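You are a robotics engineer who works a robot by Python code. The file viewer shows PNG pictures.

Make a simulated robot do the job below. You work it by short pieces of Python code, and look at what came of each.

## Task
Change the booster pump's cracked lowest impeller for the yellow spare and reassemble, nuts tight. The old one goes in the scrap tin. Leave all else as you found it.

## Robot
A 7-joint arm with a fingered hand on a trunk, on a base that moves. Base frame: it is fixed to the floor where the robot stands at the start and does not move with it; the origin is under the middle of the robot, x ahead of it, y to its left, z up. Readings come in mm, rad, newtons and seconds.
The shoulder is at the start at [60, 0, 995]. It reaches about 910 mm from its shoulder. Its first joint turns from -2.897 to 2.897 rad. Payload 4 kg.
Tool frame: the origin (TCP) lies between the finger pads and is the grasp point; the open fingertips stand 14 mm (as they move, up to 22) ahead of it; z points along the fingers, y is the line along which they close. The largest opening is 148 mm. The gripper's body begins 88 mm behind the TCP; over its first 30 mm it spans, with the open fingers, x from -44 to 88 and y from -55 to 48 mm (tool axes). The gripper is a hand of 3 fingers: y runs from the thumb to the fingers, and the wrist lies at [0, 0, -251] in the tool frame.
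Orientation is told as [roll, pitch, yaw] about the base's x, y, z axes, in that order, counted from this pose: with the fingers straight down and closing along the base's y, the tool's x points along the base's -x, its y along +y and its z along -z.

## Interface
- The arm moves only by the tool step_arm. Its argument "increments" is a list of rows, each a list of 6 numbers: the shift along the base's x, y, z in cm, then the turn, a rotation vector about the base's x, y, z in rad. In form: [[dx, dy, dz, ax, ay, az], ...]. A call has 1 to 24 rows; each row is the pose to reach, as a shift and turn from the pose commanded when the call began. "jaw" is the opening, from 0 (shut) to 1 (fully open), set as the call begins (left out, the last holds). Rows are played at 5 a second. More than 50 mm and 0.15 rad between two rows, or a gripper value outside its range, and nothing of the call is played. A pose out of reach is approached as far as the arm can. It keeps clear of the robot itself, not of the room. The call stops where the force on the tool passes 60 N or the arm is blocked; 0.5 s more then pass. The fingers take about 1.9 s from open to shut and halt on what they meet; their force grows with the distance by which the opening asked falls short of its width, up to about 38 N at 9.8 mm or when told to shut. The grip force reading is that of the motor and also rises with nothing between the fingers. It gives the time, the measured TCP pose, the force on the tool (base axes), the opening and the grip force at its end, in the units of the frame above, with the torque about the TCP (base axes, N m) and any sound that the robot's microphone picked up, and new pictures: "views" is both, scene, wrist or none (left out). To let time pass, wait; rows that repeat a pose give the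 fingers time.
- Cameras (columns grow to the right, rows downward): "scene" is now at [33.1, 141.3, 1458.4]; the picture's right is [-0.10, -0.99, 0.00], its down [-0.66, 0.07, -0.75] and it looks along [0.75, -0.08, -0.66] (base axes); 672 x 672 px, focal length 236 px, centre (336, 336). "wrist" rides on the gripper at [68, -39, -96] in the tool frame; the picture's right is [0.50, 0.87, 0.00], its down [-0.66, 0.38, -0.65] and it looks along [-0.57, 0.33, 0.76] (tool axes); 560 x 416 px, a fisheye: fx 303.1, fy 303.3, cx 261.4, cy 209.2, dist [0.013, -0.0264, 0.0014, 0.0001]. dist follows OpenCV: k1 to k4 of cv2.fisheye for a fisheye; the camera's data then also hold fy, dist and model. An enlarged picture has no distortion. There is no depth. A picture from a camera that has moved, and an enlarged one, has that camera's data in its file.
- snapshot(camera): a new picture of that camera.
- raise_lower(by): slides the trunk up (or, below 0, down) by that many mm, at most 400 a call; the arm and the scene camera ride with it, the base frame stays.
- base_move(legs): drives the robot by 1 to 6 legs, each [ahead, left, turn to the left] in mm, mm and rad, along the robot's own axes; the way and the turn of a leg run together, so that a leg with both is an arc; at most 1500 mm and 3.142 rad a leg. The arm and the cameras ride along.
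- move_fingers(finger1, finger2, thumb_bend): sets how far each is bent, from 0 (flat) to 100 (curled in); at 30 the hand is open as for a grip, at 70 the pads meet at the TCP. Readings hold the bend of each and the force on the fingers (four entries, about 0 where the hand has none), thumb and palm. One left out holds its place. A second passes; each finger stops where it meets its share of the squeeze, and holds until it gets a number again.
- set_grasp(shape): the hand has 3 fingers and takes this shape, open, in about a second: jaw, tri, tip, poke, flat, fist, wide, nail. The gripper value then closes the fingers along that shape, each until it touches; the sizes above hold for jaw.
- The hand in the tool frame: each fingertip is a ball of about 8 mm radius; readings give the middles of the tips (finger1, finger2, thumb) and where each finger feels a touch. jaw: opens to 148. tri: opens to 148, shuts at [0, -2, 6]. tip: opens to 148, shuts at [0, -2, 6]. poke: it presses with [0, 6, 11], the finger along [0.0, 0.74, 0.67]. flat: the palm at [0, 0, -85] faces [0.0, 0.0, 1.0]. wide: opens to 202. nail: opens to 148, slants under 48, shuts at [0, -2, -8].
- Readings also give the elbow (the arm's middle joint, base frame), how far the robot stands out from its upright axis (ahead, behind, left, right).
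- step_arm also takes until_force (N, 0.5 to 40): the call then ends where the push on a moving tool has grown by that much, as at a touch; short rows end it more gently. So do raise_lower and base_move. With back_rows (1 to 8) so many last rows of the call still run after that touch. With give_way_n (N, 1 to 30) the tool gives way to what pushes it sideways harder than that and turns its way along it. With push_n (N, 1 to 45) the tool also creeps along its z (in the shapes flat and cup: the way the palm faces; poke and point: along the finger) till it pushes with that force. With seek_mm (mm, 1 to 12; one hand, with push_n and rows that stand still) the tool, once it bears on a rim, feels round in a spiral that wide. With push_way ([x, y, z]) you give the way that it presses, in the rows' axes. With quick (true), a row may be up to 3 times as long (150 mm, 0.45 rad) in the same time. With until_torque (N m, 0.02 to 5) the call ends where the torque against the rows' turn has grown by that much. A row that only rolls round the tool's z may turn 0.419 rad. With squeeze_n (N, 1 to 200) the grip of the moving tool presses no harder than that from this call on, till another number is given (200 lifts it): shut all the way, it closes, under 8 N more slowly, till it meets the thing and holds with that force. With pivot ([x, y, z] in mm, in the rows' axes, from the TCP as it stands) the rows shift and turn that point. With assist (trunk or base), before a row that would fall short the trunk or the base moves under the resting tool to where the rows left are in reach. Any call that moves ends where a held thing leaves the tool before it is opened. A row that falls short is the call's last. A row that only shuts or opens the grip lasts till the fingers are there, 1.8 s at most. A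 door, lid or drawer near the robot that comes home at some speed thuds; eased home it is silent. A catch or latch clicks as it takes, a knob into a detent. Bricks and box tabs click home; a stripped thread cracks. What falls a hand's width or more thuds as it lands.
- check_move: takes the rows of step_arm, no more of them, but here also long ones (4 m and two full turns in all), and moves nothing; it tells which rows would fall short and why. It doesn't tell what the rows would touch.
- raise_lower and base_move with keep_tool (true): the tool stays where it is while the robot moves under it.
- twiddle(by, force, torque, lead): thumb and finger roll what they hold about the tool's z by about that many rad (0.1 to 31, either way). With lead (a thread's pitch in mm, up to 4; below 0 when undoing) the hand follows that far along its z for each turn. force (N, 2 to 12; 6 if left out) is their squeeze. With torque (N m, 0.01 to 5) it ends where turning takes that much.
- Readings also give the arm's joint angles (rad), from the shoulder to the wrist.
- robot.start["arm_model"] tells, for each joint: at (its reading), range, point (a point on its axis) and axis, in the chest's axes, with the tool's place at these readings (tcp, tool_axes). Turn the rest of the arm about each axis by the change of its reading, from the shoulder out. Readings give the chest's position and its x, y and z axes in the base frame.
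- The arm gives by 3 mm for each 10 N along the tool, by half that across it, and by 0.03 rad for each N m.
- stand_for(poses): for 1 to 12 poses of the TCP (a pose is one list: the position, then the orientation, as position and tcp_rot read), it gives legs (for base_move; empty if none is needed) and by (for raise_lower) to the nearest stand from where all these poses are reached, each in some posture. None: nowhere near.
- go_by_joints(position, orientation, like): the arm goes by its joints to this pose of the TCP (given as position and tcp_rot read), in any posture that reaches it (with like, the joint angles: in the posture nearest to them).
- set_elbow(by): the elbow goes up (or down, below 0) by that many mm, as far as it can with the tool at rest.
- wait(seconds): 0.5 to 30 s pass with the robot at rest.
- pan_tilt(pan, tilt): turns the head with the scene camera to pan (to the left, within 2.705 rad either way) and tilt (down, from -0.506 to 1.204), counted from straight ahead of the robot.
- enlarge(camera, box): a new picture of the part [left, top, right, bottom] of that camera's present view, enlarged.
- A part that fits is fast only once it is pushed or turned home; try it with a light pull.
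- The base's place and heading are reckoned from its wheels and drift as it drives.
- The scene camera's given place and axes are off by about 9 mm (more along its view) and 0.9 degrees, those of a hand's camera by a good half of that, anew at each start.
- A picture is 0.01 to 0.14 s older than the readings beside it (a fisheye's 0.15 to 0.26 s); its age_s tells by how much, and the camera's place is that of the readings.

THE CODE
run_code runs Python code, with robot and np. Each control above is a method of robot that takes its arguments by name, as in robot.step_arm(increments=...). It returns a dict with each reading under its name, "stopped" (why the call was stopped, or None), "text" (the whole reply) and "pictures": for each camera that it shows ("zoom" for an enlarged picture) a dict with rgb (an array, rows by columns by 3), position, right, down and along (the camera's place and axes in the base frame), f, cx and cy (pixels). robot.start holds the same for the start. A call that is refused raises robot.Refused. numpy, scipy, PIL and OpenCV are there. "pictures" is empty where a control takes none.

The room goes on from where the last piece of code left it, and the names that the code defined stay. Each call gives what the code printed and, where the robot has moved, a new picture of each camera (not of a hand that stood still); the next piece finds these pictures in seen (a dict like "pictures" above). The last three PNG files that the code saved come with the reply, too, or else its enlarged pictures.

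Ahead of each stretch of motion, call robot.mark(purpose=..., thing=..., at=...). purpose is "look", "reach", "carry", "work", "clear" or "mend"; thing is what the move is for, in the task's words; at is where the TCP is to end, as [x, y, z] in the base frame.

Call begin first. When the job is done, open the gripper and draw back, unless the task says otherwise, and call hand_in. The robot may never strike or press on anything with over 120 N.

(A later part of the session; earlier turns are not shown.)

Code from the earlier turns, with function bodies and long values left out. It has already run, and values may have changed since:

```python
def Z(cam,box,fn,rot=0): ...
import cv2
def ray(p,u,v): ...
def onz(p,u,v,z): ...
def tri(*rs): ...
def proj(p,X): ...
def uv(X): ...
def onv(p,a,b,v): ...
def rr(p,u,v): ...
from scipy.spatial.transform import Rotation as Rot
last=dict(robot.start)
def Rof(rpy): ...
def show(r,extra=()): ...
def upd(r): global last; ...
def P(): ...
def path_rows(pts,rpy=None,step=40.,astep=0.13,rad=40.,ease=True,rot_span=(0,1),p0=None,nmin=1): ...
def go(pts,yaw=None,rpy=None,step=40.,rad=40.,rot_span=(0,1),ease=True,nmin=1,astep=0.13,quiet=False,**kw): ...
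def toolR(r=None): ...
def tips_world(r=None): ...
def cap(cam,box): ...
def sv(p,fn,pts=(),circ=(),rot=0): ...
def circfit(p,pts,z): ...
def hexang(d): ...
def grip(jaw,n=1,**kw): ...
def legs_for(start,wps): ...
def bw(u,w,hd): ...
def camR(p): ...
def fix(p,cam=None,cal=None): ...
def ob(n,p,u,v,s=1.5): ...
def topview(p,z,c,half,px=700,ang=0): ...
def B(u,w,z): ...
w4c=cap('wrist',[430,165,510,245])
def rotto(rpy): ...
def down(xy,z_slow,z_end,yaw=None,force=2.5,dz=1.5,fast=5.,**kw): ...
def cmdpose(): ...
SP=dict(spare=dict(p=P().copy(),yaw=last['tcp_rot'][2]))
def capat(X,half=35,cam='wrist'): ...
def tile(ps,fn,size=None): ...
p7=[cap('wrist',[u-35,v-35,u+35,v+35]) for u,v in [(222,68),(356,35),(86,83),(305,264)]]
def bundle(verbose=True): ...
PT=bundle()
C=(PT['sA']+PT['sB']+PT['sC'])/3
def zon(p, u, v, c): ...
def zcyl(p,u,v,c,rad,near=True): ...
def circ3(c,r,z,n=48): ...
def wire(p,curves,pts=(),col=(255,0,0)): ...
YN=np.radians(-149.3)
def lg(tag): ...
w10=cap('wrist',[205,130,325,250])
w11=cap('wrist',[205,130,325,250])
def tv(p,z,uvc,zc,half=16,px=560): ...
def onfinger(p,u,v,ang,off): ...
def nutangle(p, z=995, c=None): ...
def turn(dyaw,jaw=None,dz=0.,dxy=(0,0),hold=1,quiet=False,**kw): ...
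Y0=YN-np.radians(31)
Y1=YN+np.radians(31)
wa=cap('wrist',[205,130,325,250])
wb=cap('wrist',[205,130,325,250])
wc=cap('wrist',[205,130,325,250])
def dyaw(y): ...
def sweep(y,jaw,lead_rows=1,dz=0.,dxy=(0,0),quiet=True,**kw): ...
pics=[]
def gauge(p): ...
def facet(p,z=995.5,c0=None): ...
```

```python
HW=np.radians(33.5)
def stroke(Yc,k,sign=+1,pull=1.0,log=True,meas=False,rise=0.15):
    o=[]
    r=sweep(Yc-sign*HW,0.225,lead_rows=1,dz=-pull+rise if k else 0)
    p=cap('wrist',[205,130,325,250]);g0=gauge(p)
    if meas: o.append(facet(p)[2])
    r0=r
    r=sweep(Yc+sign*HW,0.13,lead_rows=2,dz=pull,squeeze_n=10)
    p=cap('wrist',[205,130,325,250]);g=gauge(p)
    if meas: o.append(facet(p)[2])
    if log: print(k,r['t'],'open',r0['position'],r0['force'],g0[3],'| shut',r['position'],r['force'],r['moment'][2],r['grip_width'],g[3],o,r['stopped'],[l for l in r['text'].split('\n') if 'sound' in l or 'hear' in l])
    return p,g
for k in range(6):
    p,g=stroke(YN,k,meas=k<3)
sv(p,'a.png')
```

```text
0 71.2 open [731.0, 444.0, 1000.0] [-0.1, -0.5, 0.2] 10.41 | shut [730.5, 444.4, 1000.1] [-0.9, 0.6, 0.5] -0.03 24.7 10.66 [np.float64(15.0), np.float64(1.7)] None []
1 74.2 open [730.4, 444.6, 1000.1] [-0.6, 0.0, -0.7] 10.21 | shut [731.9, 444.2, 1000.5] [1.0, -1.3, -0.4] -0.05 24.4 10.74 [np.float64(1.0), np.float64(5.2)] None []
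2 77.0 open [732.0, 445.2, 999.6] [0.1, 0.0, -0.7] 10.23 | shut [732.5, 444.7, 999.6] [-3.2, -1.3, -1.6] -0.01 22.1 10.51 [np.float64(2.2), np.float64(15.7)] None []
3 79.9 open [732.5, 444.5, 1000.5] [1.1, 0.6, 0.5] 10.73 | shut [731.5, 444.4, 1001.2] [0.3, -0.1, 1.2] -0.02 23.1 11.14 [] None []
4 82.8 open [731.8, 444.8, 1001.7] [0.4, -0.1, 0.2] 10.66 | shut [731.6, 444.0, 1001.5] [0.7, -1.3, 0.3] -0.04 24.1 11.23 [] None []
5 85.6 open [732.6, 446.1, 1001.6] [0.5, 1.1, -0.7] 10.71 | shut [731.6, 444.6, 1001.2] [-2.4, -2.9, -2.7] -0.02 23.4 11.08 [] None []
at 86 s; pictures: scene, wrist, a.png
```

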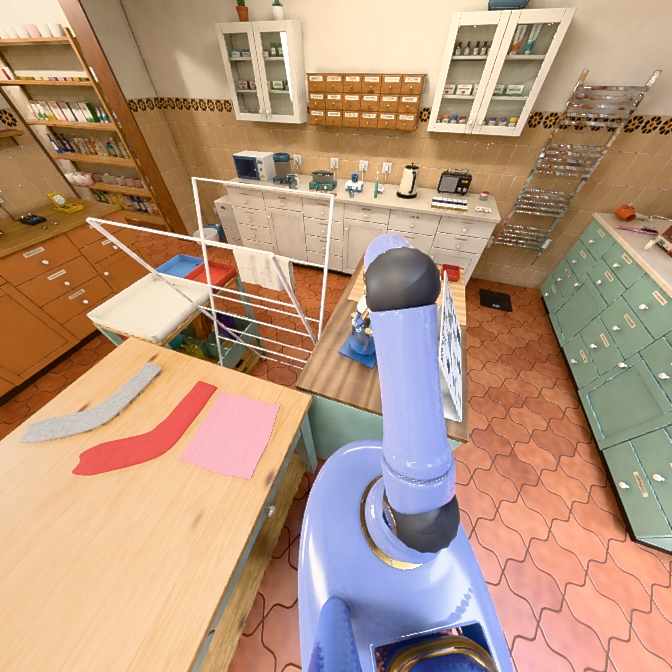

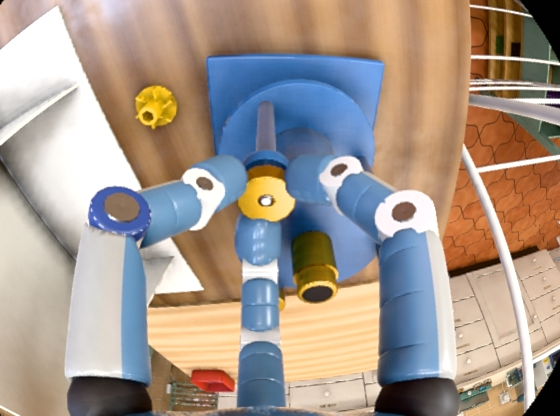

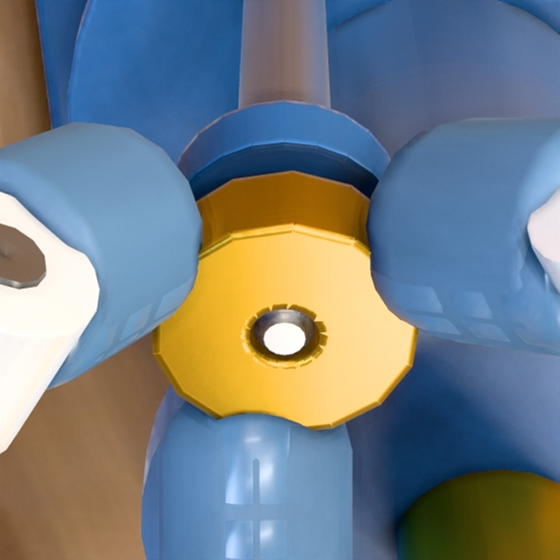

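```python
def stroke(Yc,k,pull=2.0,rise=0.16,first=False):
    r0=sweep(Yc-HW,0.225,lead_rows=1,dz=(0 if first else -pull+rise))
    g0=gauge(cap('wrist',[205,130,325,250]))
    r=sweep(Yc+HW,0.13,lead_rows=2,dz=pull,squeeze_n=10)
    p=cap('wrist',[205,130,325,250]);g=gauge(p)
    print(k,r['t'],'open',r0['position'],g0[3],'| shut',r['position'],r['force'],r['moment'][2],r['grip_width'],g[3],r['stopped'],[l for l in r['text'].split('\n') if 'sound' in l or 'hear' in l])
    return p,g0[3],g[3]
for k in range(10):
    p,g0,g=stroke(YN,k)
    if g-g0>1.15 or last['stopped']: break
sv(p,'a.png')
```

```text
0 88.5 open [732.7, 446.1, 998.9] 11.21 | shut [731.8, 444.9, 1000.6] [0.0, -3.0, -1.1] -0.04 24.3 11.52 None []
1 91.3 open [731.0, 446.1, 1000.8] 11.05 | shut [732.7, 443.5, 1000.7] [-2.4, -1.0, -1.9] -0.02 23.6 11.64 None []
2 94.2 open [730.8, 447.0, 1001.2] 11.03 | shut [730.6, 446.5, 1000.7] [0.6, 0.6, -1.0] -0.03 24.9 11.82 None []
3 97.0 open [731.1, 446.8, 1000.6] 11.19 | shut [731.3, 444.4, 1000.9] [-0.4, 0.8, -2.2] -0.01 25.9 11.54 None []
4 99.8 open [731.3, 444.2, 1001.5] 11.64 | shut [730.9, 443.5, 1002.0] [-2.4, -1.6, -2.6] -0.05 23.3 11.6 None []
5 102.6 open [730.8, 445.5, 1001.4] 11.91 | shut [730.9, 444.3, 1001.1] [-0.2, -0.9, -2.1] -0.01 23.0 12.04 None []
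6 105.5 open [732.9, 444.7, 1001.0] 12.01 | shut [731.6, 445.2, 1002.2] [-2.9, -1.5, -0.8] -0.03 23.9 11.96 None []
7 108.4 open [732.1, 445.5, 1002.2] 11.97 | shut [731.9, 445.2, 1002.3] [-0.6, 0.7, -2.3] -0.03 25.7 11.93 None []
8 111.2 open [732.1, 445.7, 1002.3] 12.19 | shut [732.4, 445.9, 1001.7] [-1.4, -1.4, -3.4] -0.03 23.8 12.19 None []
9 113.8 open [731.8, 444.8, 1002.2] 12.29 | shut [731.3, 445.5, 1002.5] [0.8, -3.0, -2.8] -0.04 23.8 12.31 None []
at 114 s; pictures: scene, wrist, a.png
```

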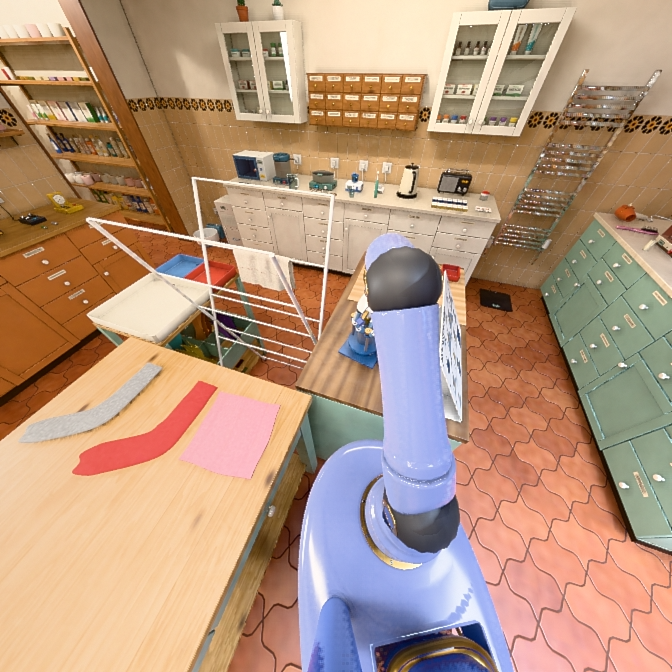

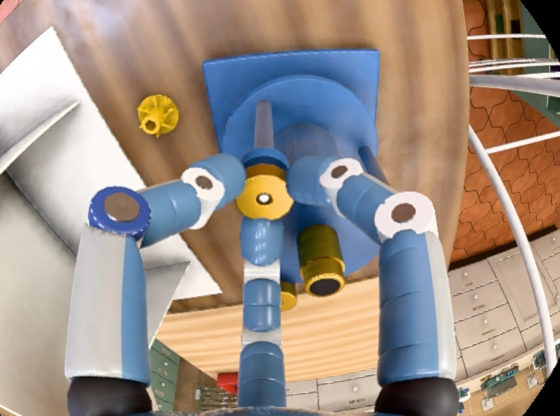

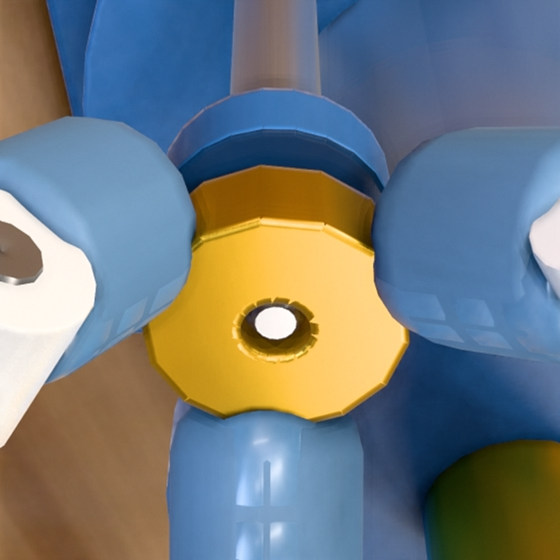

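```python
print(last['text'])
qs=[capat(PT[k],20) for k in ('plN','plL','spare','prop')]
tile([wire(q,[],[PT[k]]) for q,k in zip(qs,('plN','plL','spare','prop'))],'a.png')
```

```text
t: 113.8
position: [731.3, 445.5, 1002.5]
tcp_rot: [0.0, -0.001, -2.011]
force: [0.8, -3.0, -2.8]
moment: [-0.01, 0.02, -0.04]
grip_width: 23.8
grasp_force: 10.2
shape: tip
bend: [65.0, 65.0, 64.0]
finger forces: [6.9, 7.4, 0.0, 0.1, 7.3, 0.0]
fingertips: [[14.5, 10.5, 4.9], [-16.5, 7.9, 4.6], [-0.1, -18.3, 4.5]]
touch: [[11.3, 5.8, 5.7], [-11.8, 5.0, 5.6], [-1.2, -12.3, 5.4]]
joint angles: [-0.152, 0.55, -0.351, 1.613, 0.213, 1.016, -0.681]
elbow: [597.4, 706.5, 1392.7]
joints allow a turn about the tool's z of: [4.189, -3.142]
trunk travel left (down, up): [-560.0, 30.0]
robot x, y, heading: [407.2, 894.0, -0.857]
stands out: [606.0, 327.0, 325.0, 289.0]
chest position: [409.5, 893.0, 1124.5]
chest axes: [[0.6551, -0.7555, -0.0006], [0.7555, 0.6551, 0.0002], [0.0003, -0.0006, 1.0]]
head pan, tilt: [-0.152, 0.852]
at 114 s; pictures: a.png
```

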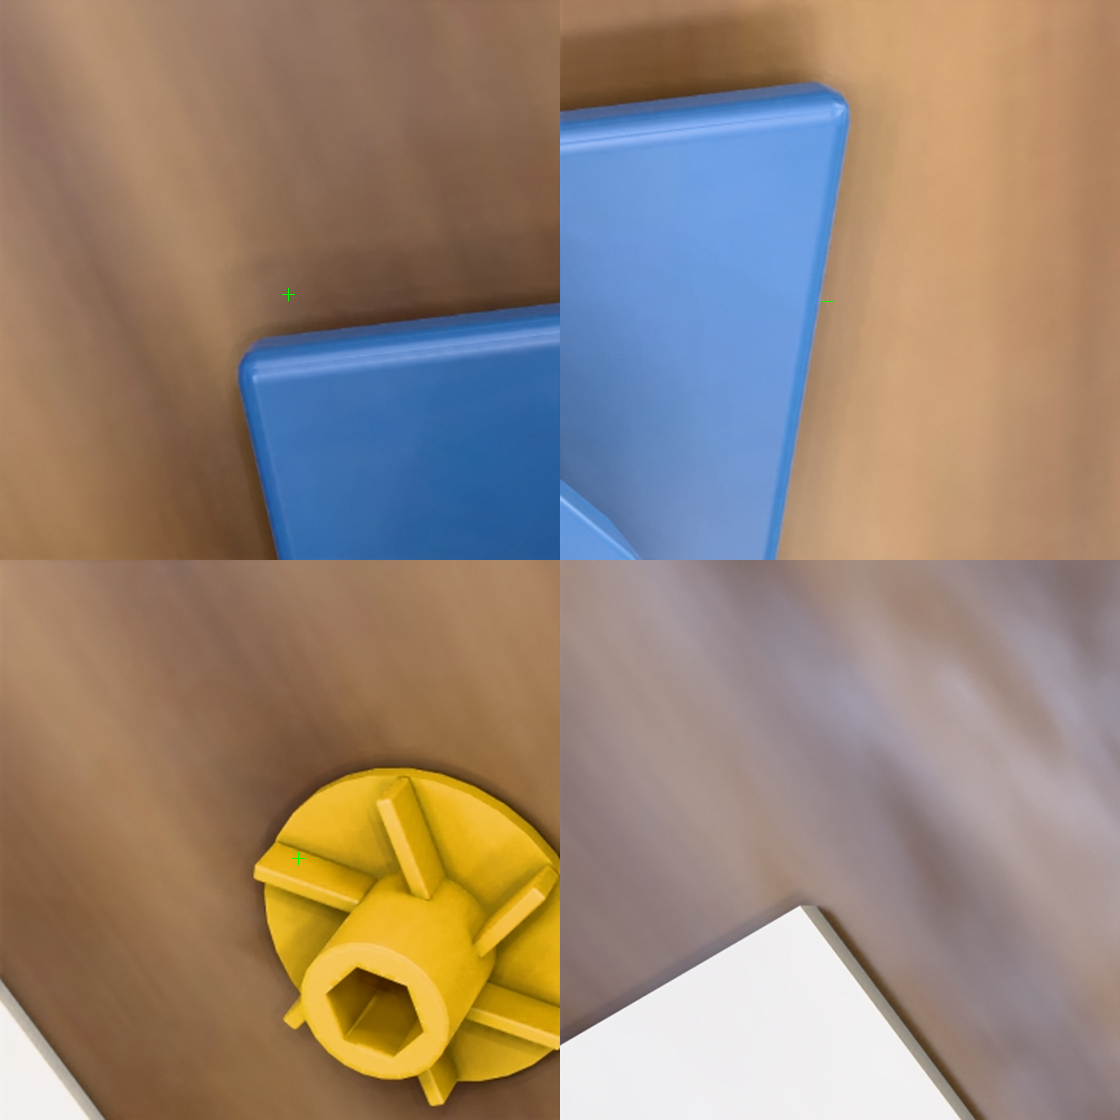

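```python
HW=np.radians(34)
for k in range(14):
    p,g0,g=stroke(YN,k,rise=0.15)
    if g-g0>1.15 or last['stopped']: break
sv(p,'a.png')
```

```text
0 116.5 open [731.1, 444.9, 1001.4] 12.47 | shut [732.1, 445.3, 1001.4] [-0.2, -3.3, -3.7] -0.02 23.1 12.68 None []
1 120.6 open [730.5, 445.0, 1002.3] 12.2 | shut [730.5, 445.0, 1001.7] [-1.2, -1.0, -0.5] -0.03 24.9 12.96 None []
2 123.4 open [731.7, 444.7, 1002.0] 12.41 | shut [731.8, 444.8, 1001.8] [-1.0, -0.2, -2.2] -0.05 24.0 12.84 None []
3 126.0 open [731.3, 444.9, 1003.4] 12.73 | shut [730.9, 445.3, 1002.4] [1.0, -1.3, -3.4] -0.04 23.5 13.02 None []
4 129.7 open [731.0, 445.3, 1002.5] 12.98 | shut [732.6, 443.0, 1003.8] [0.5, -2.5, 0.2] 0.02 25.6 14.47 None []
at 130 s; pictures: scene, wrist, a.png
```

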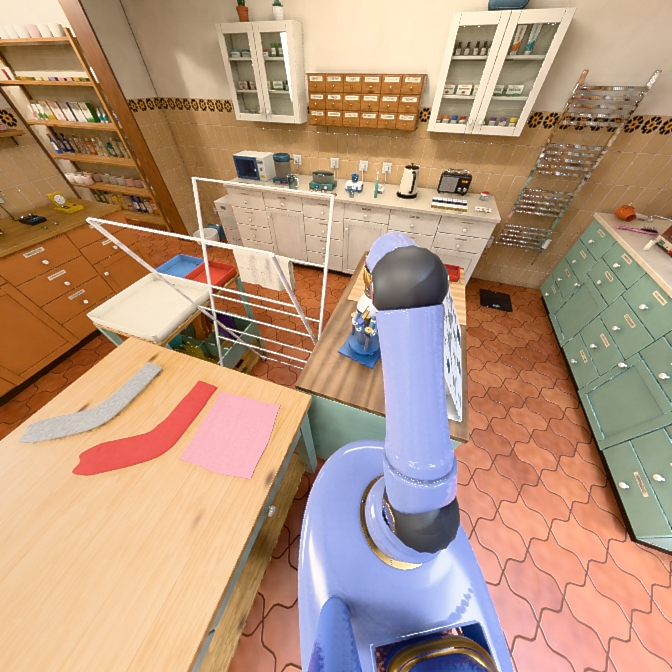

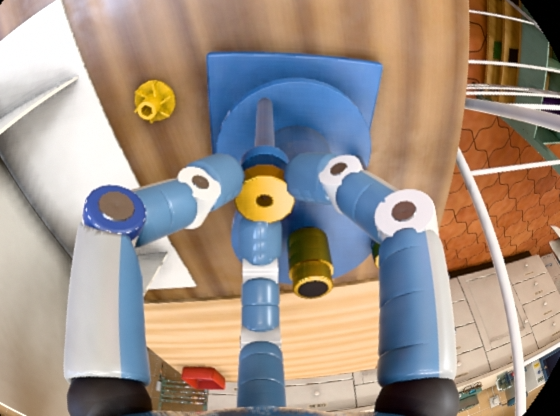

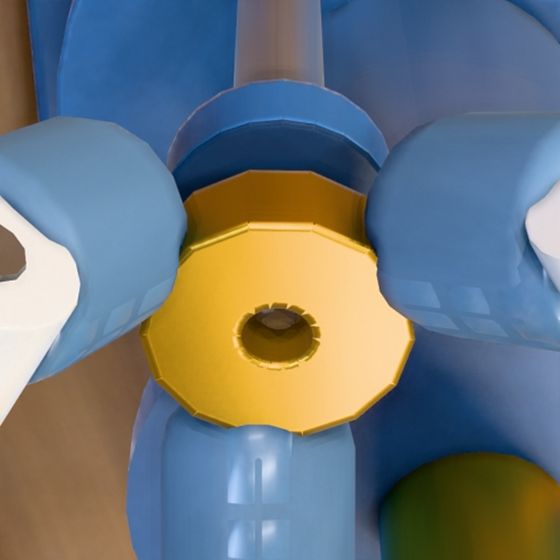

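```python
robot.mark(purpose='carry',thing='nut',at=list(B(355,-38,858)))
r=upd(robot.step_arm(increments=[[0,0,z/10,0,0,0] for z in (3,6,10,14,18)],until_force=7));show(r)
wn=cap('wrist',[205,130,325,250]);sv(wn,'a.png')
for n,p_,q in [('edge',p7[2],(138,0)),('edge',p7[2],(0,297)),('back',w4c,(560,362)),('back',w4c,(272,560))]: print(n,uv(onz(fix(p_),*q,842)))
for k in ('prop','plN','plL','spare'): print(k,uv(PT[k]))
print('axis',uv(C))
Wn=dict(seen['wrist'],cam='wrist')
for q in [(468,5),(468,100),(460,170)]: print('back',uv(onz(fix(Wn),*q,842)))
```

```text
{'t': 131.0, 'stopped': None, 'position': [729.4, 444.5, 1020.4], 'tcp_rot': [-0.001, -0.007, -2.005], 'force': [0.5, 0.3, -1.0], 'moment': [-0.01, 0.02, 0.03], 'grip_width': 25.8, 'grasp_force': 7.7}
edge [246.59   4.67 842.  ]
edge [166.48   5.57 842.  ]
back [ 571.29 -179.35  842.  ]
back [ 572.16 -255.54  842.  ]
prop [214.69 -43.52 841.75]
plN [ 334.48 -149.71  849.02]
plL [ 475.53 -181.91  849.8 ]
spare [ 271.18 -176.86  865.63]
axis [ 388.25 -235.52  997.78]
back [ 566.74 -111.24  842.  ]
back [ 576.59 -210.2   842.  ]
back [ 586.69 -299.    842.  ]
at 131 s; pictures: scene, wrist, a.png
```

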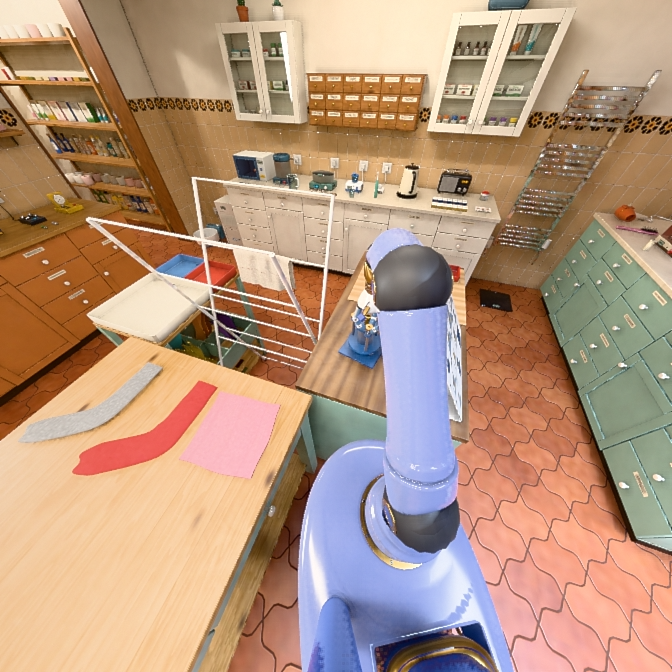

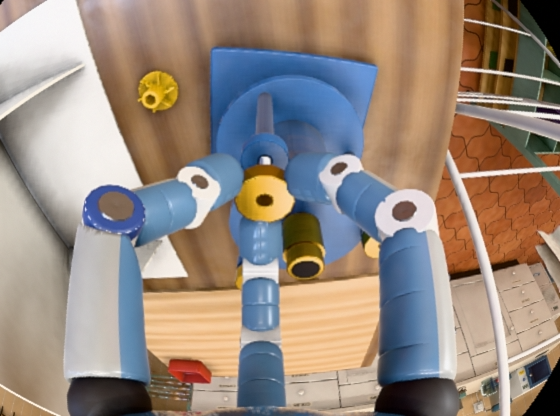

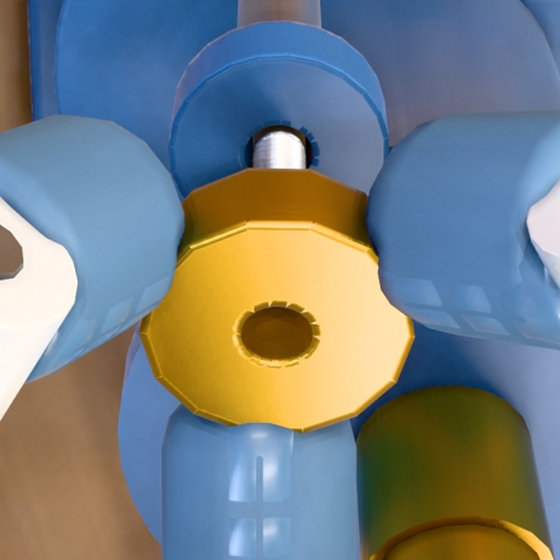

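```python
STD=[205,130,325,250]
def release_and_go(jaw,pts,yaw=None,**kw):
    rows=path_rows(pts,[0,0,yaw] if yaw is not None else None,**{k:kw.pop(k) for k in list(kw) if k in('step','rad','rot_span','astep')})
    rows=[[0,0,0.01,0,0,0]]*kw.pop('lead',2)+rows+[rows[-1]]*kw.pop('hold',1)
    assert len(rows)<=24,len(rows)
    r=upd(robot.step_arm(increments=rows,jaw=jaw,**kw));show(r);return r
def goh(pts,yaw=None,hold=1,**kw):
    rows=path_rows(pts,[0,0,yaw] if yaw is not None else None,**{k:kw.pop(k) for k in list(kw) if k in('step','rad','rot_span','astep','nmin')})
    rows=rows+[rows[-1]]*hold;assert len(rows)<=24,len(rows)
    r=upd(robot.step_arm(increments=rows,**kw));show(r);return r
YP=YN+HW
spotA=B(357,-26,0)
r=go([[712,490,1030],[spotA[0],spotA[1],960],[spotA[0],spotA[1],868]],yaw=YP,rad=50)
r=down(spotA,868,850,yaw=YP,dz=1.2)
SP['nutA']=dict(p=P().copy(),yaw=YP)
sv(cap('wrist',STD),'a.png')
```

```text
{'t': 133.2, 'stopped': None, 'position': [681.1, 595.0, 868.2], 'tcp_rot': [-0.006, 0.005, -2.015], 'force': [-0.3, 0.9, -0.3], 'moment': [0.02, 0.01, 0.02], 'grip_width': 26.1, 'grasp_force': 6.9}
{'t': 136.9, 'stopped': "stopped in row 16: the force on the tool changed by as much as was asked; the commanded pose now lies on the row's line, as far along as the tool got", 'position': [678.6, 596.2, 852.8], 'tcp_rot': [0.001, 0.002, -2.006], 'force': [0.7, 0.4, 0.4], 'moment': [0.03, 0.02, 0.01], 'grip_width': 25.9, 'grasp_force': 6.3, 'mean force': None}
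at 137 s; pictures: scene, wrist, a.png
```

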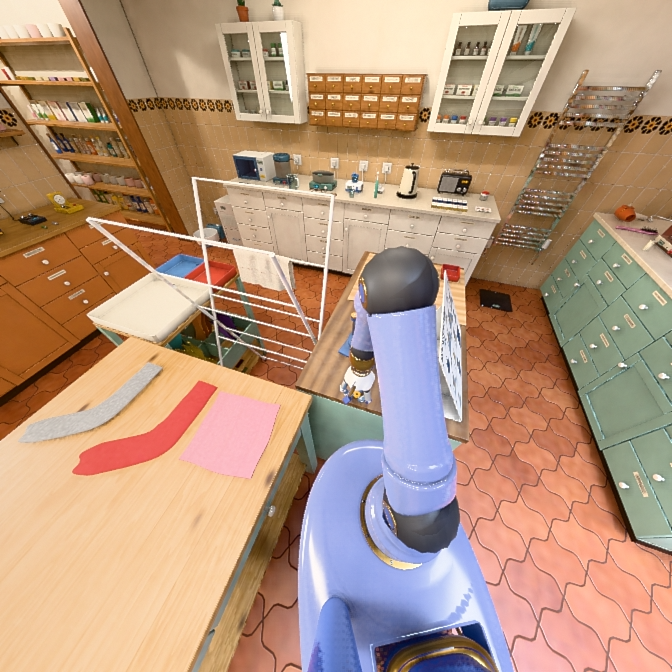

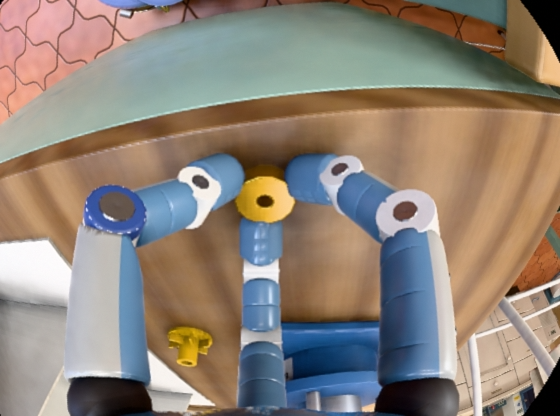

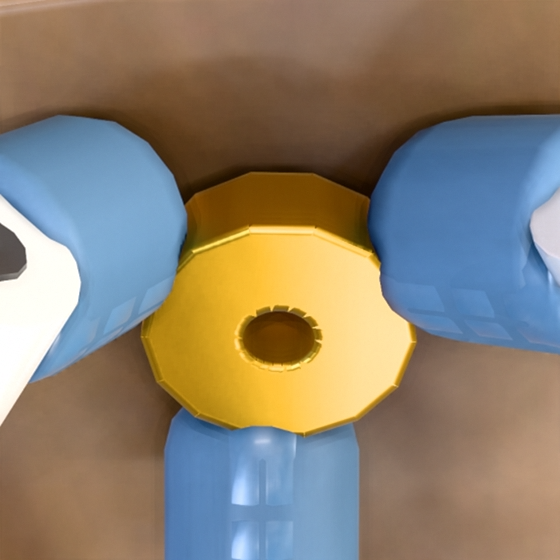

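```python
Bs=PT['sB']+np.array([-1.5,1.3,0]);Cs=PT['sC']+np.array([-1.5,1.3,0])
robot.mark(purpose='clear',thing='nut',at=[679,596,890])
r=upd(robot.step_arm(increments=[[0,0,0.02,0,0,0],[0,0,0.05,0,0,0],[0,0,1.2,0,0,0]],jaw=0.245))
pA=cap('wrist',[205,90,325,210])
robot.mark(purpose='reach',thing='nut',at=[Bs[0],Bs[1],1000])
r=goh([[690,580,960],[780,450,1052],[Bs[0],Bs[1],1050],[Bs[0],Bs[1],1012]],yaw=YN-HW,rad=45,hold=2)
wB=cap('wrist',[205,110,325,230]);tile([pA,wire(wB,[circ3(Bs,13,995)],[Bs])],'a.png')
```

```text
{'t': 141.8, 'stopped': None, 'position': [806.4, 403.0, 1011.7], 'tcp_rot': [0.002, 0.004, 3.083], 'force': [0.2, 0.0, -0.8], 'moment': [-0.03, -0.03, 0.0], 'grip_width': 36.9, 'grasp_force': 0.2}
at 142 s; pictures: scene, wrist, a.png
```

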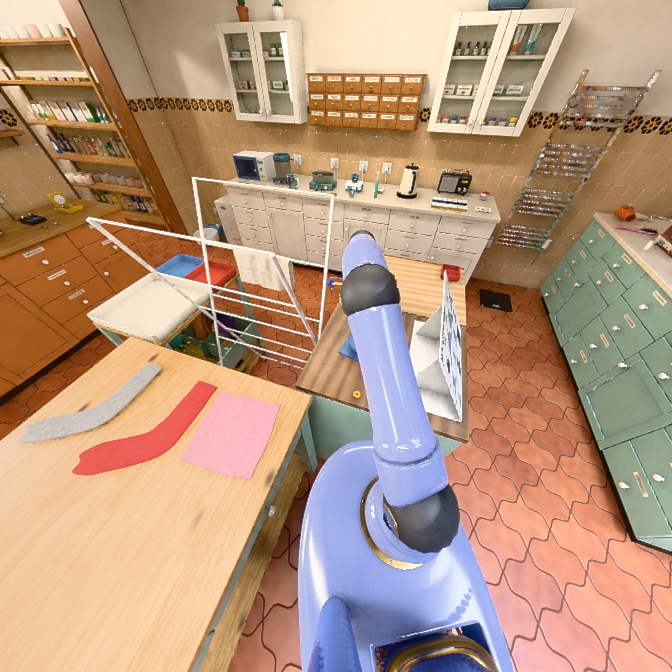

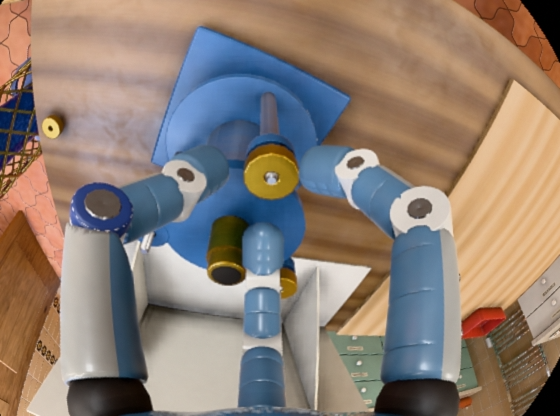

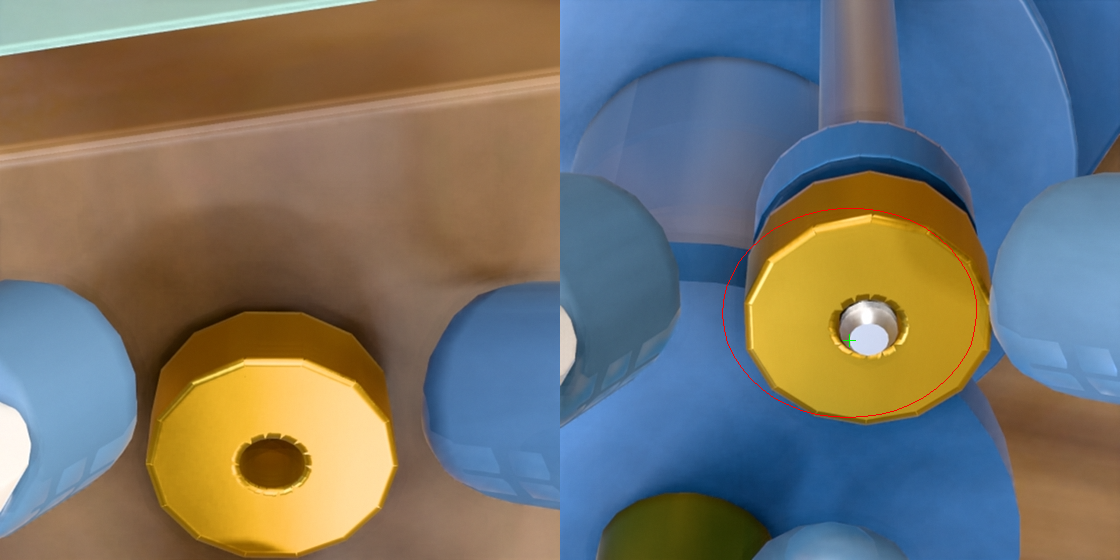

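```python
Bs=onz(fix(wB),309,340,998);print(Bs,circfit(fix(wB),[(186,320),(214,241),(312,214),(405,251),(431,335),(405,383),(305,423),(207,385)],995))
ob('sB',wB,309,340,2)
r=goh([[Bs[0],Bs[1],1007],[Bs[0],Bs[1],999.5]],yaw=YN-HW,step=5,rad=3,jaw=0.225,hold=1)
wa=cap('wrist',STD);sv(wa,'a.png');print(last['finger forces'])
```

```text
[809.45 400.06 998.  ] (array([809.22, 400.15]), np.float64(13.044831975667938), np.float64(0.64159199338566))
{'t': 143.3, 'stopped': None, 'position': [811.3, 398.8, 998.7], 'tcp_rot': [0.007, -0.004, 3.082], 'force': [-0.3, 0.2, 0.0], 'moment': [0.01, 0.0, -0.03], 'grip_width': 33.0, 'grasp_force': 0.1}
[0.0, 0.0, 0.0, 0.0, 0.0, 0.0]
at 143 s; pictures: scene, wrist, a.png
```

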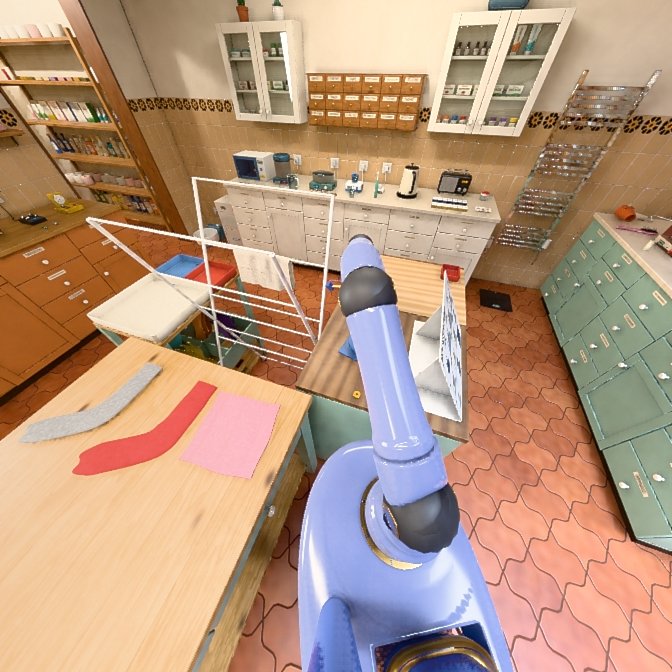

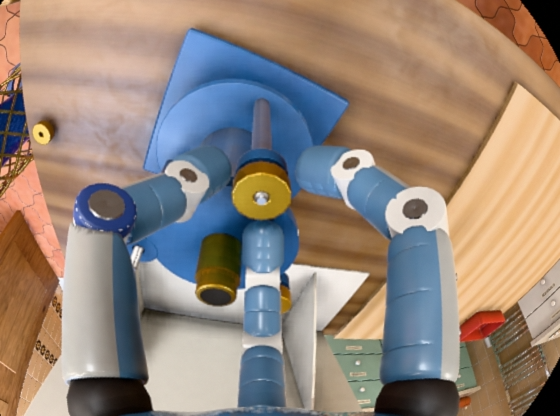

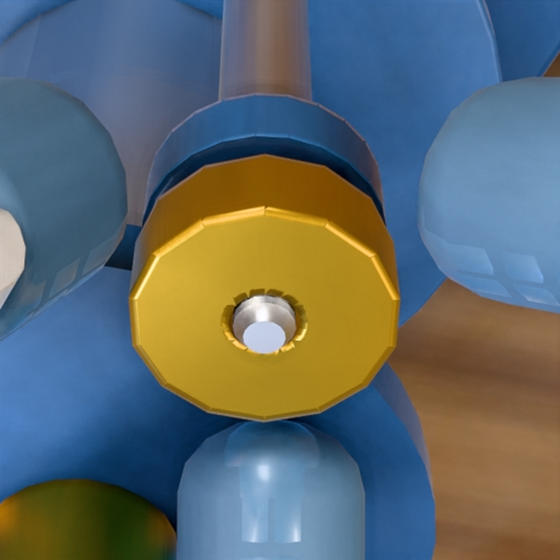

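```python
def cmdpose():
    import re
    acc=[]
    for e in (-0.4,-0.2,0,0.2,0.4):
        t=robot.check_move(increments=[[e/10,e/10,e/10,0,0,0]])['text']
        a=np.array(eval(re.search(r'\(base frame\): (\[\[.*\]\])',t).group(1)));acc.append(a.mean(0)-e)
    return np.mean(acc,0)-toolR()@np.array(last['fingertips']).mean(0)
TILT=[]
def undo(Bs,z0=999.3,nmax=34):
    c=cmdpose();print('cmd',c,'meas',P())
    d=np.r_[Bs[:2],z0]-c
    r=upd(robot.step_arm(increments=[list(d/10)+[0,0,0]]+[list(d/10)+[0,0,0.004*i] for i in range(1,5)],jaw=0,squeeze_n=25));show(r,['finger forces'])
    r=sweep(YN+HW,0,lead_rows=1,until_torque=1.2,quiet=False)
    if r['stopped']: return
    pull=0;F=np.zeros(2)
    for k in range(1,nmax):
        npull=0.15 if k<20 else 2.0
        r0=sweep(YN-HW,0.225,lead_rows=2 if k==1 else 1,dz=-pull+(0.15 if pull>1 else 0),dxy=0.12*F);pull=npull if npull>1 else 0
        g0=gauge(cap('wrist',STD))[3] if k>=19 else None
        r=sweep(YN+HW,0.13,lead_rows=2,dz=npull,squeeze_n=10)
        TILT.extend([r0['tcp_rot'][:2],r['tcp_rot'][:2]])
        F=np.clip(np.array(r['force'][:2]),-4,4);p=cap('wrist',STD);g=gauge(p)[3]
        print(k,r['t'],r0['position'],g0,'|',r['position'],r['force'],r['moment'][2],r['grip_width'],g,r0['stopped'],r['stopped'])
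        if r0['stopped'] or r['stopped'] or (g0 is not None and g-g0>1.1): break
    return p
robot.mark(purpose='work',thing='nut',at=[Bs[0],Bs[1],1003])
p=undo(Bs);sv(p,'a.png');print(np.mean(TILT,0)*1e3,np.std(TILT,0)*1e3)
```

```text
cmd [810.92 398.87 999.47] meas [811.3 398.8 998.7]
{'t': 145.3, 'stopped': None, 'position': [808.9, 399.7, 997.5], 'tcp_rot': [0.004, -0.005, 3.102], 'force': [0.5, -1.6, -2.2], 'moment': [-0.01, -0.02, 0.0], 'grip_width': 22.3, 'grasp_force': 17.7, 'finger forces': [16.2, 14.6, 0.0, 0.0, 13.8, 0.1]}
146.6 None [808.8, 399.6, 997.3] [0.005, -0.006, -2.011] F [2.2, -1.3, -1.9] M [0.0, -0.02, 0.01] 21.5 24.5 [24.4, 22.4, 0.0, 0.1, 19.1, 0.1] None
1 150.3 [809.1, 401.3, 998.1] None | [810.0, 399.0, 998.3] [2.8, -1.9, 0.0] -0.04 25.4 10.21 None None
2 153.1 [810.5, 400.9, 997.5] None | [810.5, 399.0, 999.8] [3.7, -1.0, 1.0] -0.05 24.3 10.17 None None
3 155.9 [809.6, 399.9, 998.9] None | [810.3, 399.6, 997.6] [1.8, -2.0, 0.5] -0.01 23.9 10.53 None None
4 158.8 [810.6, 399.6, 997.3] None | [810.8, 399.5, 997.2] [1.2, 0.1, 0.1] -0.02 24.4 10.55 None None
5 161.6 [810.6, 399.8, 1000.0] None | [811.5, 400.4, 998.6] [1.8, 1.4, -0.7] -0.02 25.7 10.76 None None
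6 164.4 [810.9, 399.8, 1000.2] None | [811.1, 399.6, 999.4] [3.3, 1.1, -1.1] 0.01 25.3 10.68 None None
7 167.2 [813.4, 400.4, 1000.1] None | [811.2, 401.0, 999.9] [0.3, 2.7, 0.8] -0.01 24.3 11.2 None None
8 169.9 [811.9, 399.9, 1000.2] None | [810.9, 400.9, 998.2] [1.1, 0.4, 0.2] -0.02 22.8 11.1 None None
9 173.3 [810.7, 399.9, 998.6] None | [811.0, 400.0, 998.5] [0.9, -1.9, -0.4] -0.03 24.3 11.16 None None
10 176.8 [810.2, 399.7, 998.8] None | [810.9, 400.4, 998.1] [1.9, 1.4, -0.3] -0.06 23.4 11.52 None None
11 179.7 [811.2, 400.7, 1001.0] None | [811.6, 400.6, 999.4] [-1.2, 1.5, 0.2] -0.04 23.8 11.53 None None
12 182.5 [811.1, 401.9, 999.8] None | [810.7, 401.7, 999.7] [1.7, 2.2, -1.1] 0.0 23.9 11.81 None None
13 185.3 [812.1, 400.9, 998.8] None | [811.9, 401.0, 998.5] [0.7, 0.2, -0.5] 0.01 24.7 12.0 None None
14 188.3 [812.2, 401.0, 999.3] None | [811.6, 400.9, 999.6] [-0.9, -0.1, 0.2] -0.05 25.8 11.97 None None
15 191.1 [811.3, 401.5, 1000.1] None | [810.6, 401.1, 1000.1] [-0.3, 3.4, 0.2] -0.03 23.6 12.31 None None
16 194.0 [810.9, 401.3, 999.9] None | [812.8, 402.1, 998.8] [-1.7, -0.8, -1.1] -0.06 25.5 12.63 None None
17 196.9 [812.3, 402.8, 1000.5] None | [811.4, 400.7, 999.5] [-1.2, -1.6, 0.0] -0.03 24.0 12.44 None None
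18 200.5 [811.8, 400.5, 1000.6] None | [811.4, 400.3, 1000.4] [-1.7, -1.7, 0.6] -0.02 25.1 12.46 None None
19 203.3 [812.0, 401.9, 1000.8] 12.46 | [811.6, 401.4, 1000.4] [-0.3, 2.1, 0.1] -0.02 23.8 12.49 None None
20 206.7 [811.0, 400.1, 1000.8] 12.42 | [811.4, 400.1, 1000.3] [0.0, 0.7, -2.8] -0.02 22.3 12.94 None None
21 209.3 [810.9, 400.6, 1000.0] 12.42 | [811.2, 400.6, 1000.3] [-2.2, -3.1, -4.2] -0.03 24.7 13.11 None None
22 213.1 [810.8, 401.6, 1000.6] 12.52 | [811.2, 400.5, 1001.0] [-0.7, 1.1, -3.8] -0.03 24.3 12.96 None None
23 216.3 [811.0, 399.9, 1002.0] 12.88 | [811.3, 400.0, 1001.6] [2.7, -0.5, -1.5] -0.03 22.3 13.32 None None
24 219.1 [810.8, 401.1, 1001.7] 12.85 | [810.7, 400.3, 1002.6] [0.4, -0.1, -0.3] 0.0 24.9 13.36 None None
25 221.7 [810.1, 401.9, 1001.3] 13.51 | [811.2, 400.6, 1001.9] [-0.6, -0.2, -0.4] -0.01 22.6 15.6 None None
[ 0.2  -4.82] [2.25 2.24]
at 222 s; pictures: scene, wrist, a.png
```

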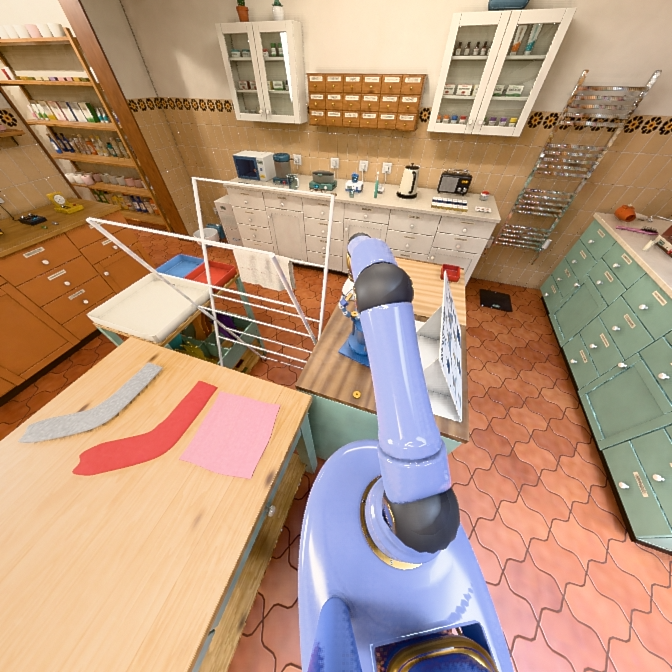

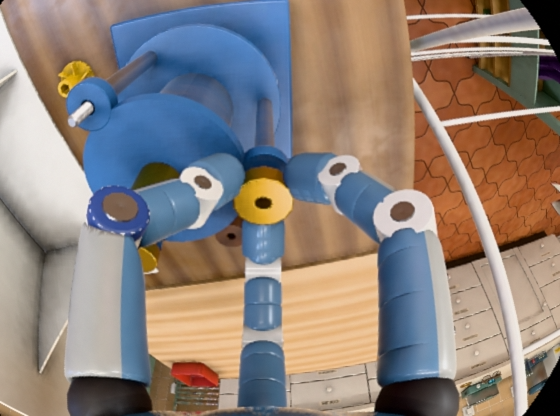

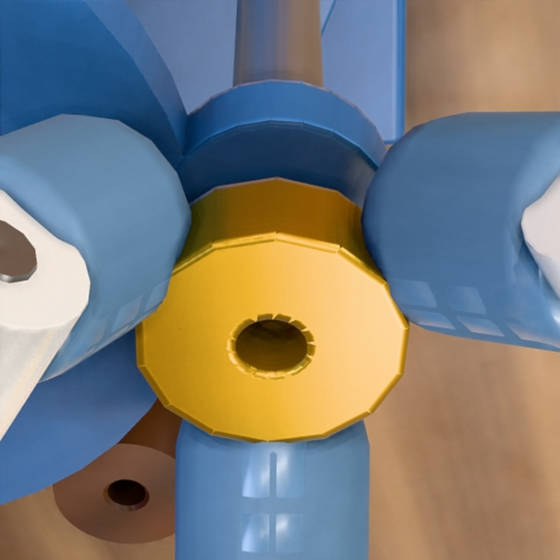

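```python
STUD={'A':np.array([731.4,445.0]),'B':cmdpose()[:2]};print(STUD)
TFIX=[np.array([0,0.0048,0])]
_pr=path_rows
def path_rows(pts,rpy=None,p0=None,**kw):
    p0=cmdpose() if p0 is None else p0
    if rpy is None: return _pr(pts,None,p0=p0,**kw)
    keep=last['tcp_rot'];last['tcp_rot']=[0,0,keep[2]]
    try: rows=np.array(_pr(pts,[0,0,rpy[2]],p0=p0,**kw))
    finally: last['tcp_rot']=keep
    if TFIX:
        t=TFIX.pop();d=rows[-1,5]
        for i,q in enumerate(rows): q[3:]=(Rot.from_rotvec([0,0,q[5]-d])*Rot.from_rotvec(t*(i+1)/len(rows))*Rot.from_rotvec([0,0,d])).as_rotvec()
    return [[float(x) for x in q] for q in rows]
def down(xy,z_slow,z_end,yaw=None,force=2.5,dz=1.5,fast=5.,**kw):
    p0=cmdpose();rv=np.array([0,0,dyaw(yaw)]) if yaw is not None else np.zeros(3)
    n1=int(np.ceil(max(p0[2]-z_slow-0.5,0)/fast));rows=[]
    for i in range(n1):
        f=(i+1)/n1;g=min(1,f*1.5)
        rows.append([(xy[0]-p0[0])*g/10,(xy[1]-p0[1])*g/10,(z_slow-p0[2])*f/10]+list(rv*g))
    z0=z_slow if n1 else p0[2];n2=int(np.ceil((z0-z_end)/dz))
    for i in range(n2):
        rows.append([(xy[0]-p0[0])/10,(xy[1]-p0[1])/10,(z0+(z_end-z0)*(i+1)/n2-p0[2])/10]+list(rv))
    assert len(rows)<=24,len(rows)
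    r=upd(robot.step_arm(increments=[[float(x) for x in q] for q in rows],until_force=force,**kw));show(r);return r
def lift(h=18,force=7):
    zs=[3,6,10]+list(np.arange(15,h,5))+[h]
    r=upd(robot.step_arm(increments=[[0,0,float(z)/10,0,0,0] for z in zs],until_force=force));show(r);return r
spotB=B(305,-26,0)
robot.mark(purpose='carry',thing='nut',at=[spotB[0],spotB[1],853])
r=lift()
if not r['stopped']:
    r=go([[805,420,1048],[720,520,1040],[spotB[0],spotB[1],950],[spotB[0],spotB[1],860]],yaw=YP,rad=50)
    r=down(spotB,860,846,dz=1.2)
    SP['nutB']=dict(p=P().copy(),yaw=YP)
    sv(cap('wrist',STD),'a.png')
```

```text
{'A': array([731.4, 445. ]), 'B': array([810.47, 401.33])}
{'t': 223.2, 'stopped': None, 'position': [810.1, 399.2, 1021.2], 'tcp_rot': [0.002, -0.004, -2.007], 'force': [0.1, 0.0, -0.6], 'moment': [0.02, -0.03, -0.05], 'grip_width': 22.7, 'grasp_force': 10.1}
{'t': 226.1, 'stopped': None, 'position': [629.3, 583.5, 859.6], 'tcp_rot': [-0.002, -0.004, -2.01], 'force': [0.3, -0.4, -0.2], 'moment': [-0.02, -0.03, -0.01], 'grip_width': 23.2, 'grasp_force': 10.4}
{'t': 227.9, 'stopped': "stopped in row 7: the force on the tool changed by as much as was asked; the commanded pose now lies on the row's line, as far along as the tool got", 'position': [627.8, 582.4, 854.9], 'tcp_rot': [-0.004, -0.004, -2.008], 'force': [0.9, -0.3, 1.7], 'moment': [-0.01, 0.03, -0.01], 'grip_width': 23.4, 'grasp_force': 9.8}
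at 228 s; pictures: scene, wrist, a.png
```

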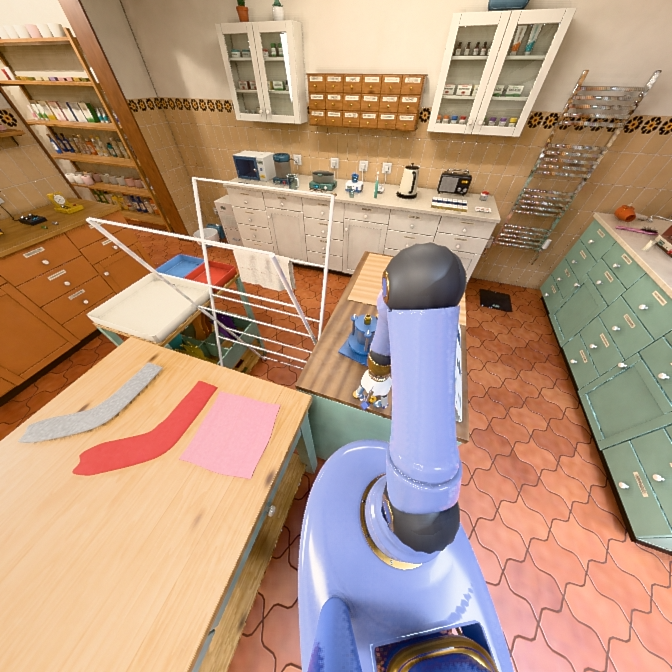

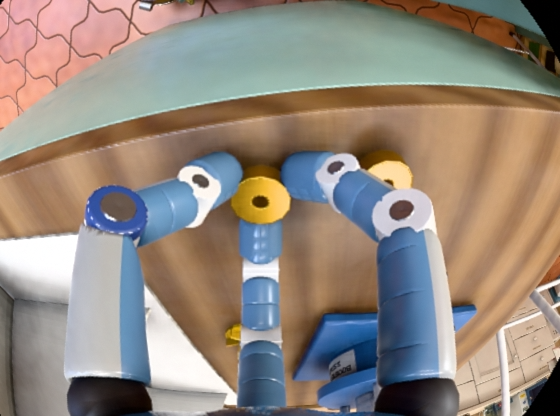

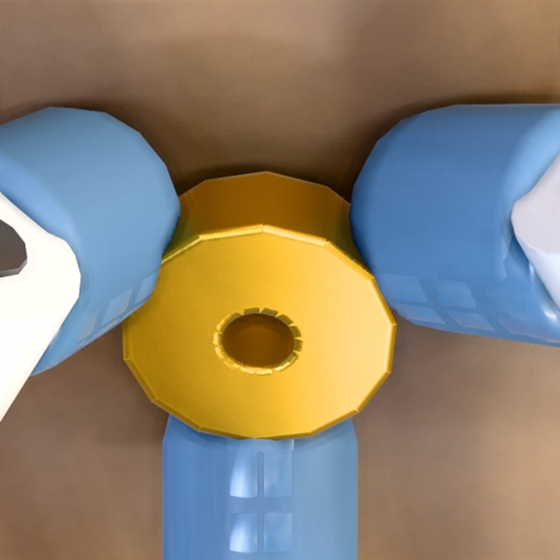

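```python
def letgo(jaw=0.245,h=12):
    r=upd(robot.step_arm(increments=[[0,0,0.02,0,0,0],[0,0,0.05,0,0,0],[0,0,h/10,0,0,0]],jaw=jaw));return r
robot.mark(purpose='clear',thing='nut',at=[628,582,890])
letgo();pB=cap('wrist',[205,90,325,210])
Cs=np.array([732.8,355.3,998.])
robot.mark(purpose='reach',thing='nut',at=[Cs[0],Cs[1],1000])
r=goh([[635,565,970],[700,410,1055],[Cs[0],Cs[1],1052],[Cs[0],Cs[1],1012]],yaw=YN-HW,rad=45,hold=2)
wC=cap('wrist',[205,110,325,230]);tile([pB,wire(wC,[circ3(Cs,13,995)],[Cs])],'a.png')
```

```text
{'t': 232.7, 'stopped': None, 'position': [734.4, 355.3, 1012.3], 'tcp_rot': [-0.001, -0.005, 3.081], 'force': [-0.4, -0.1, -1.1], 'moment': [0.02, -0.02, -0.02], 'grip_width': 36.1, 'grasp_force': 0.1}
at 233 s; pictures: scene, wrist, a.png
```

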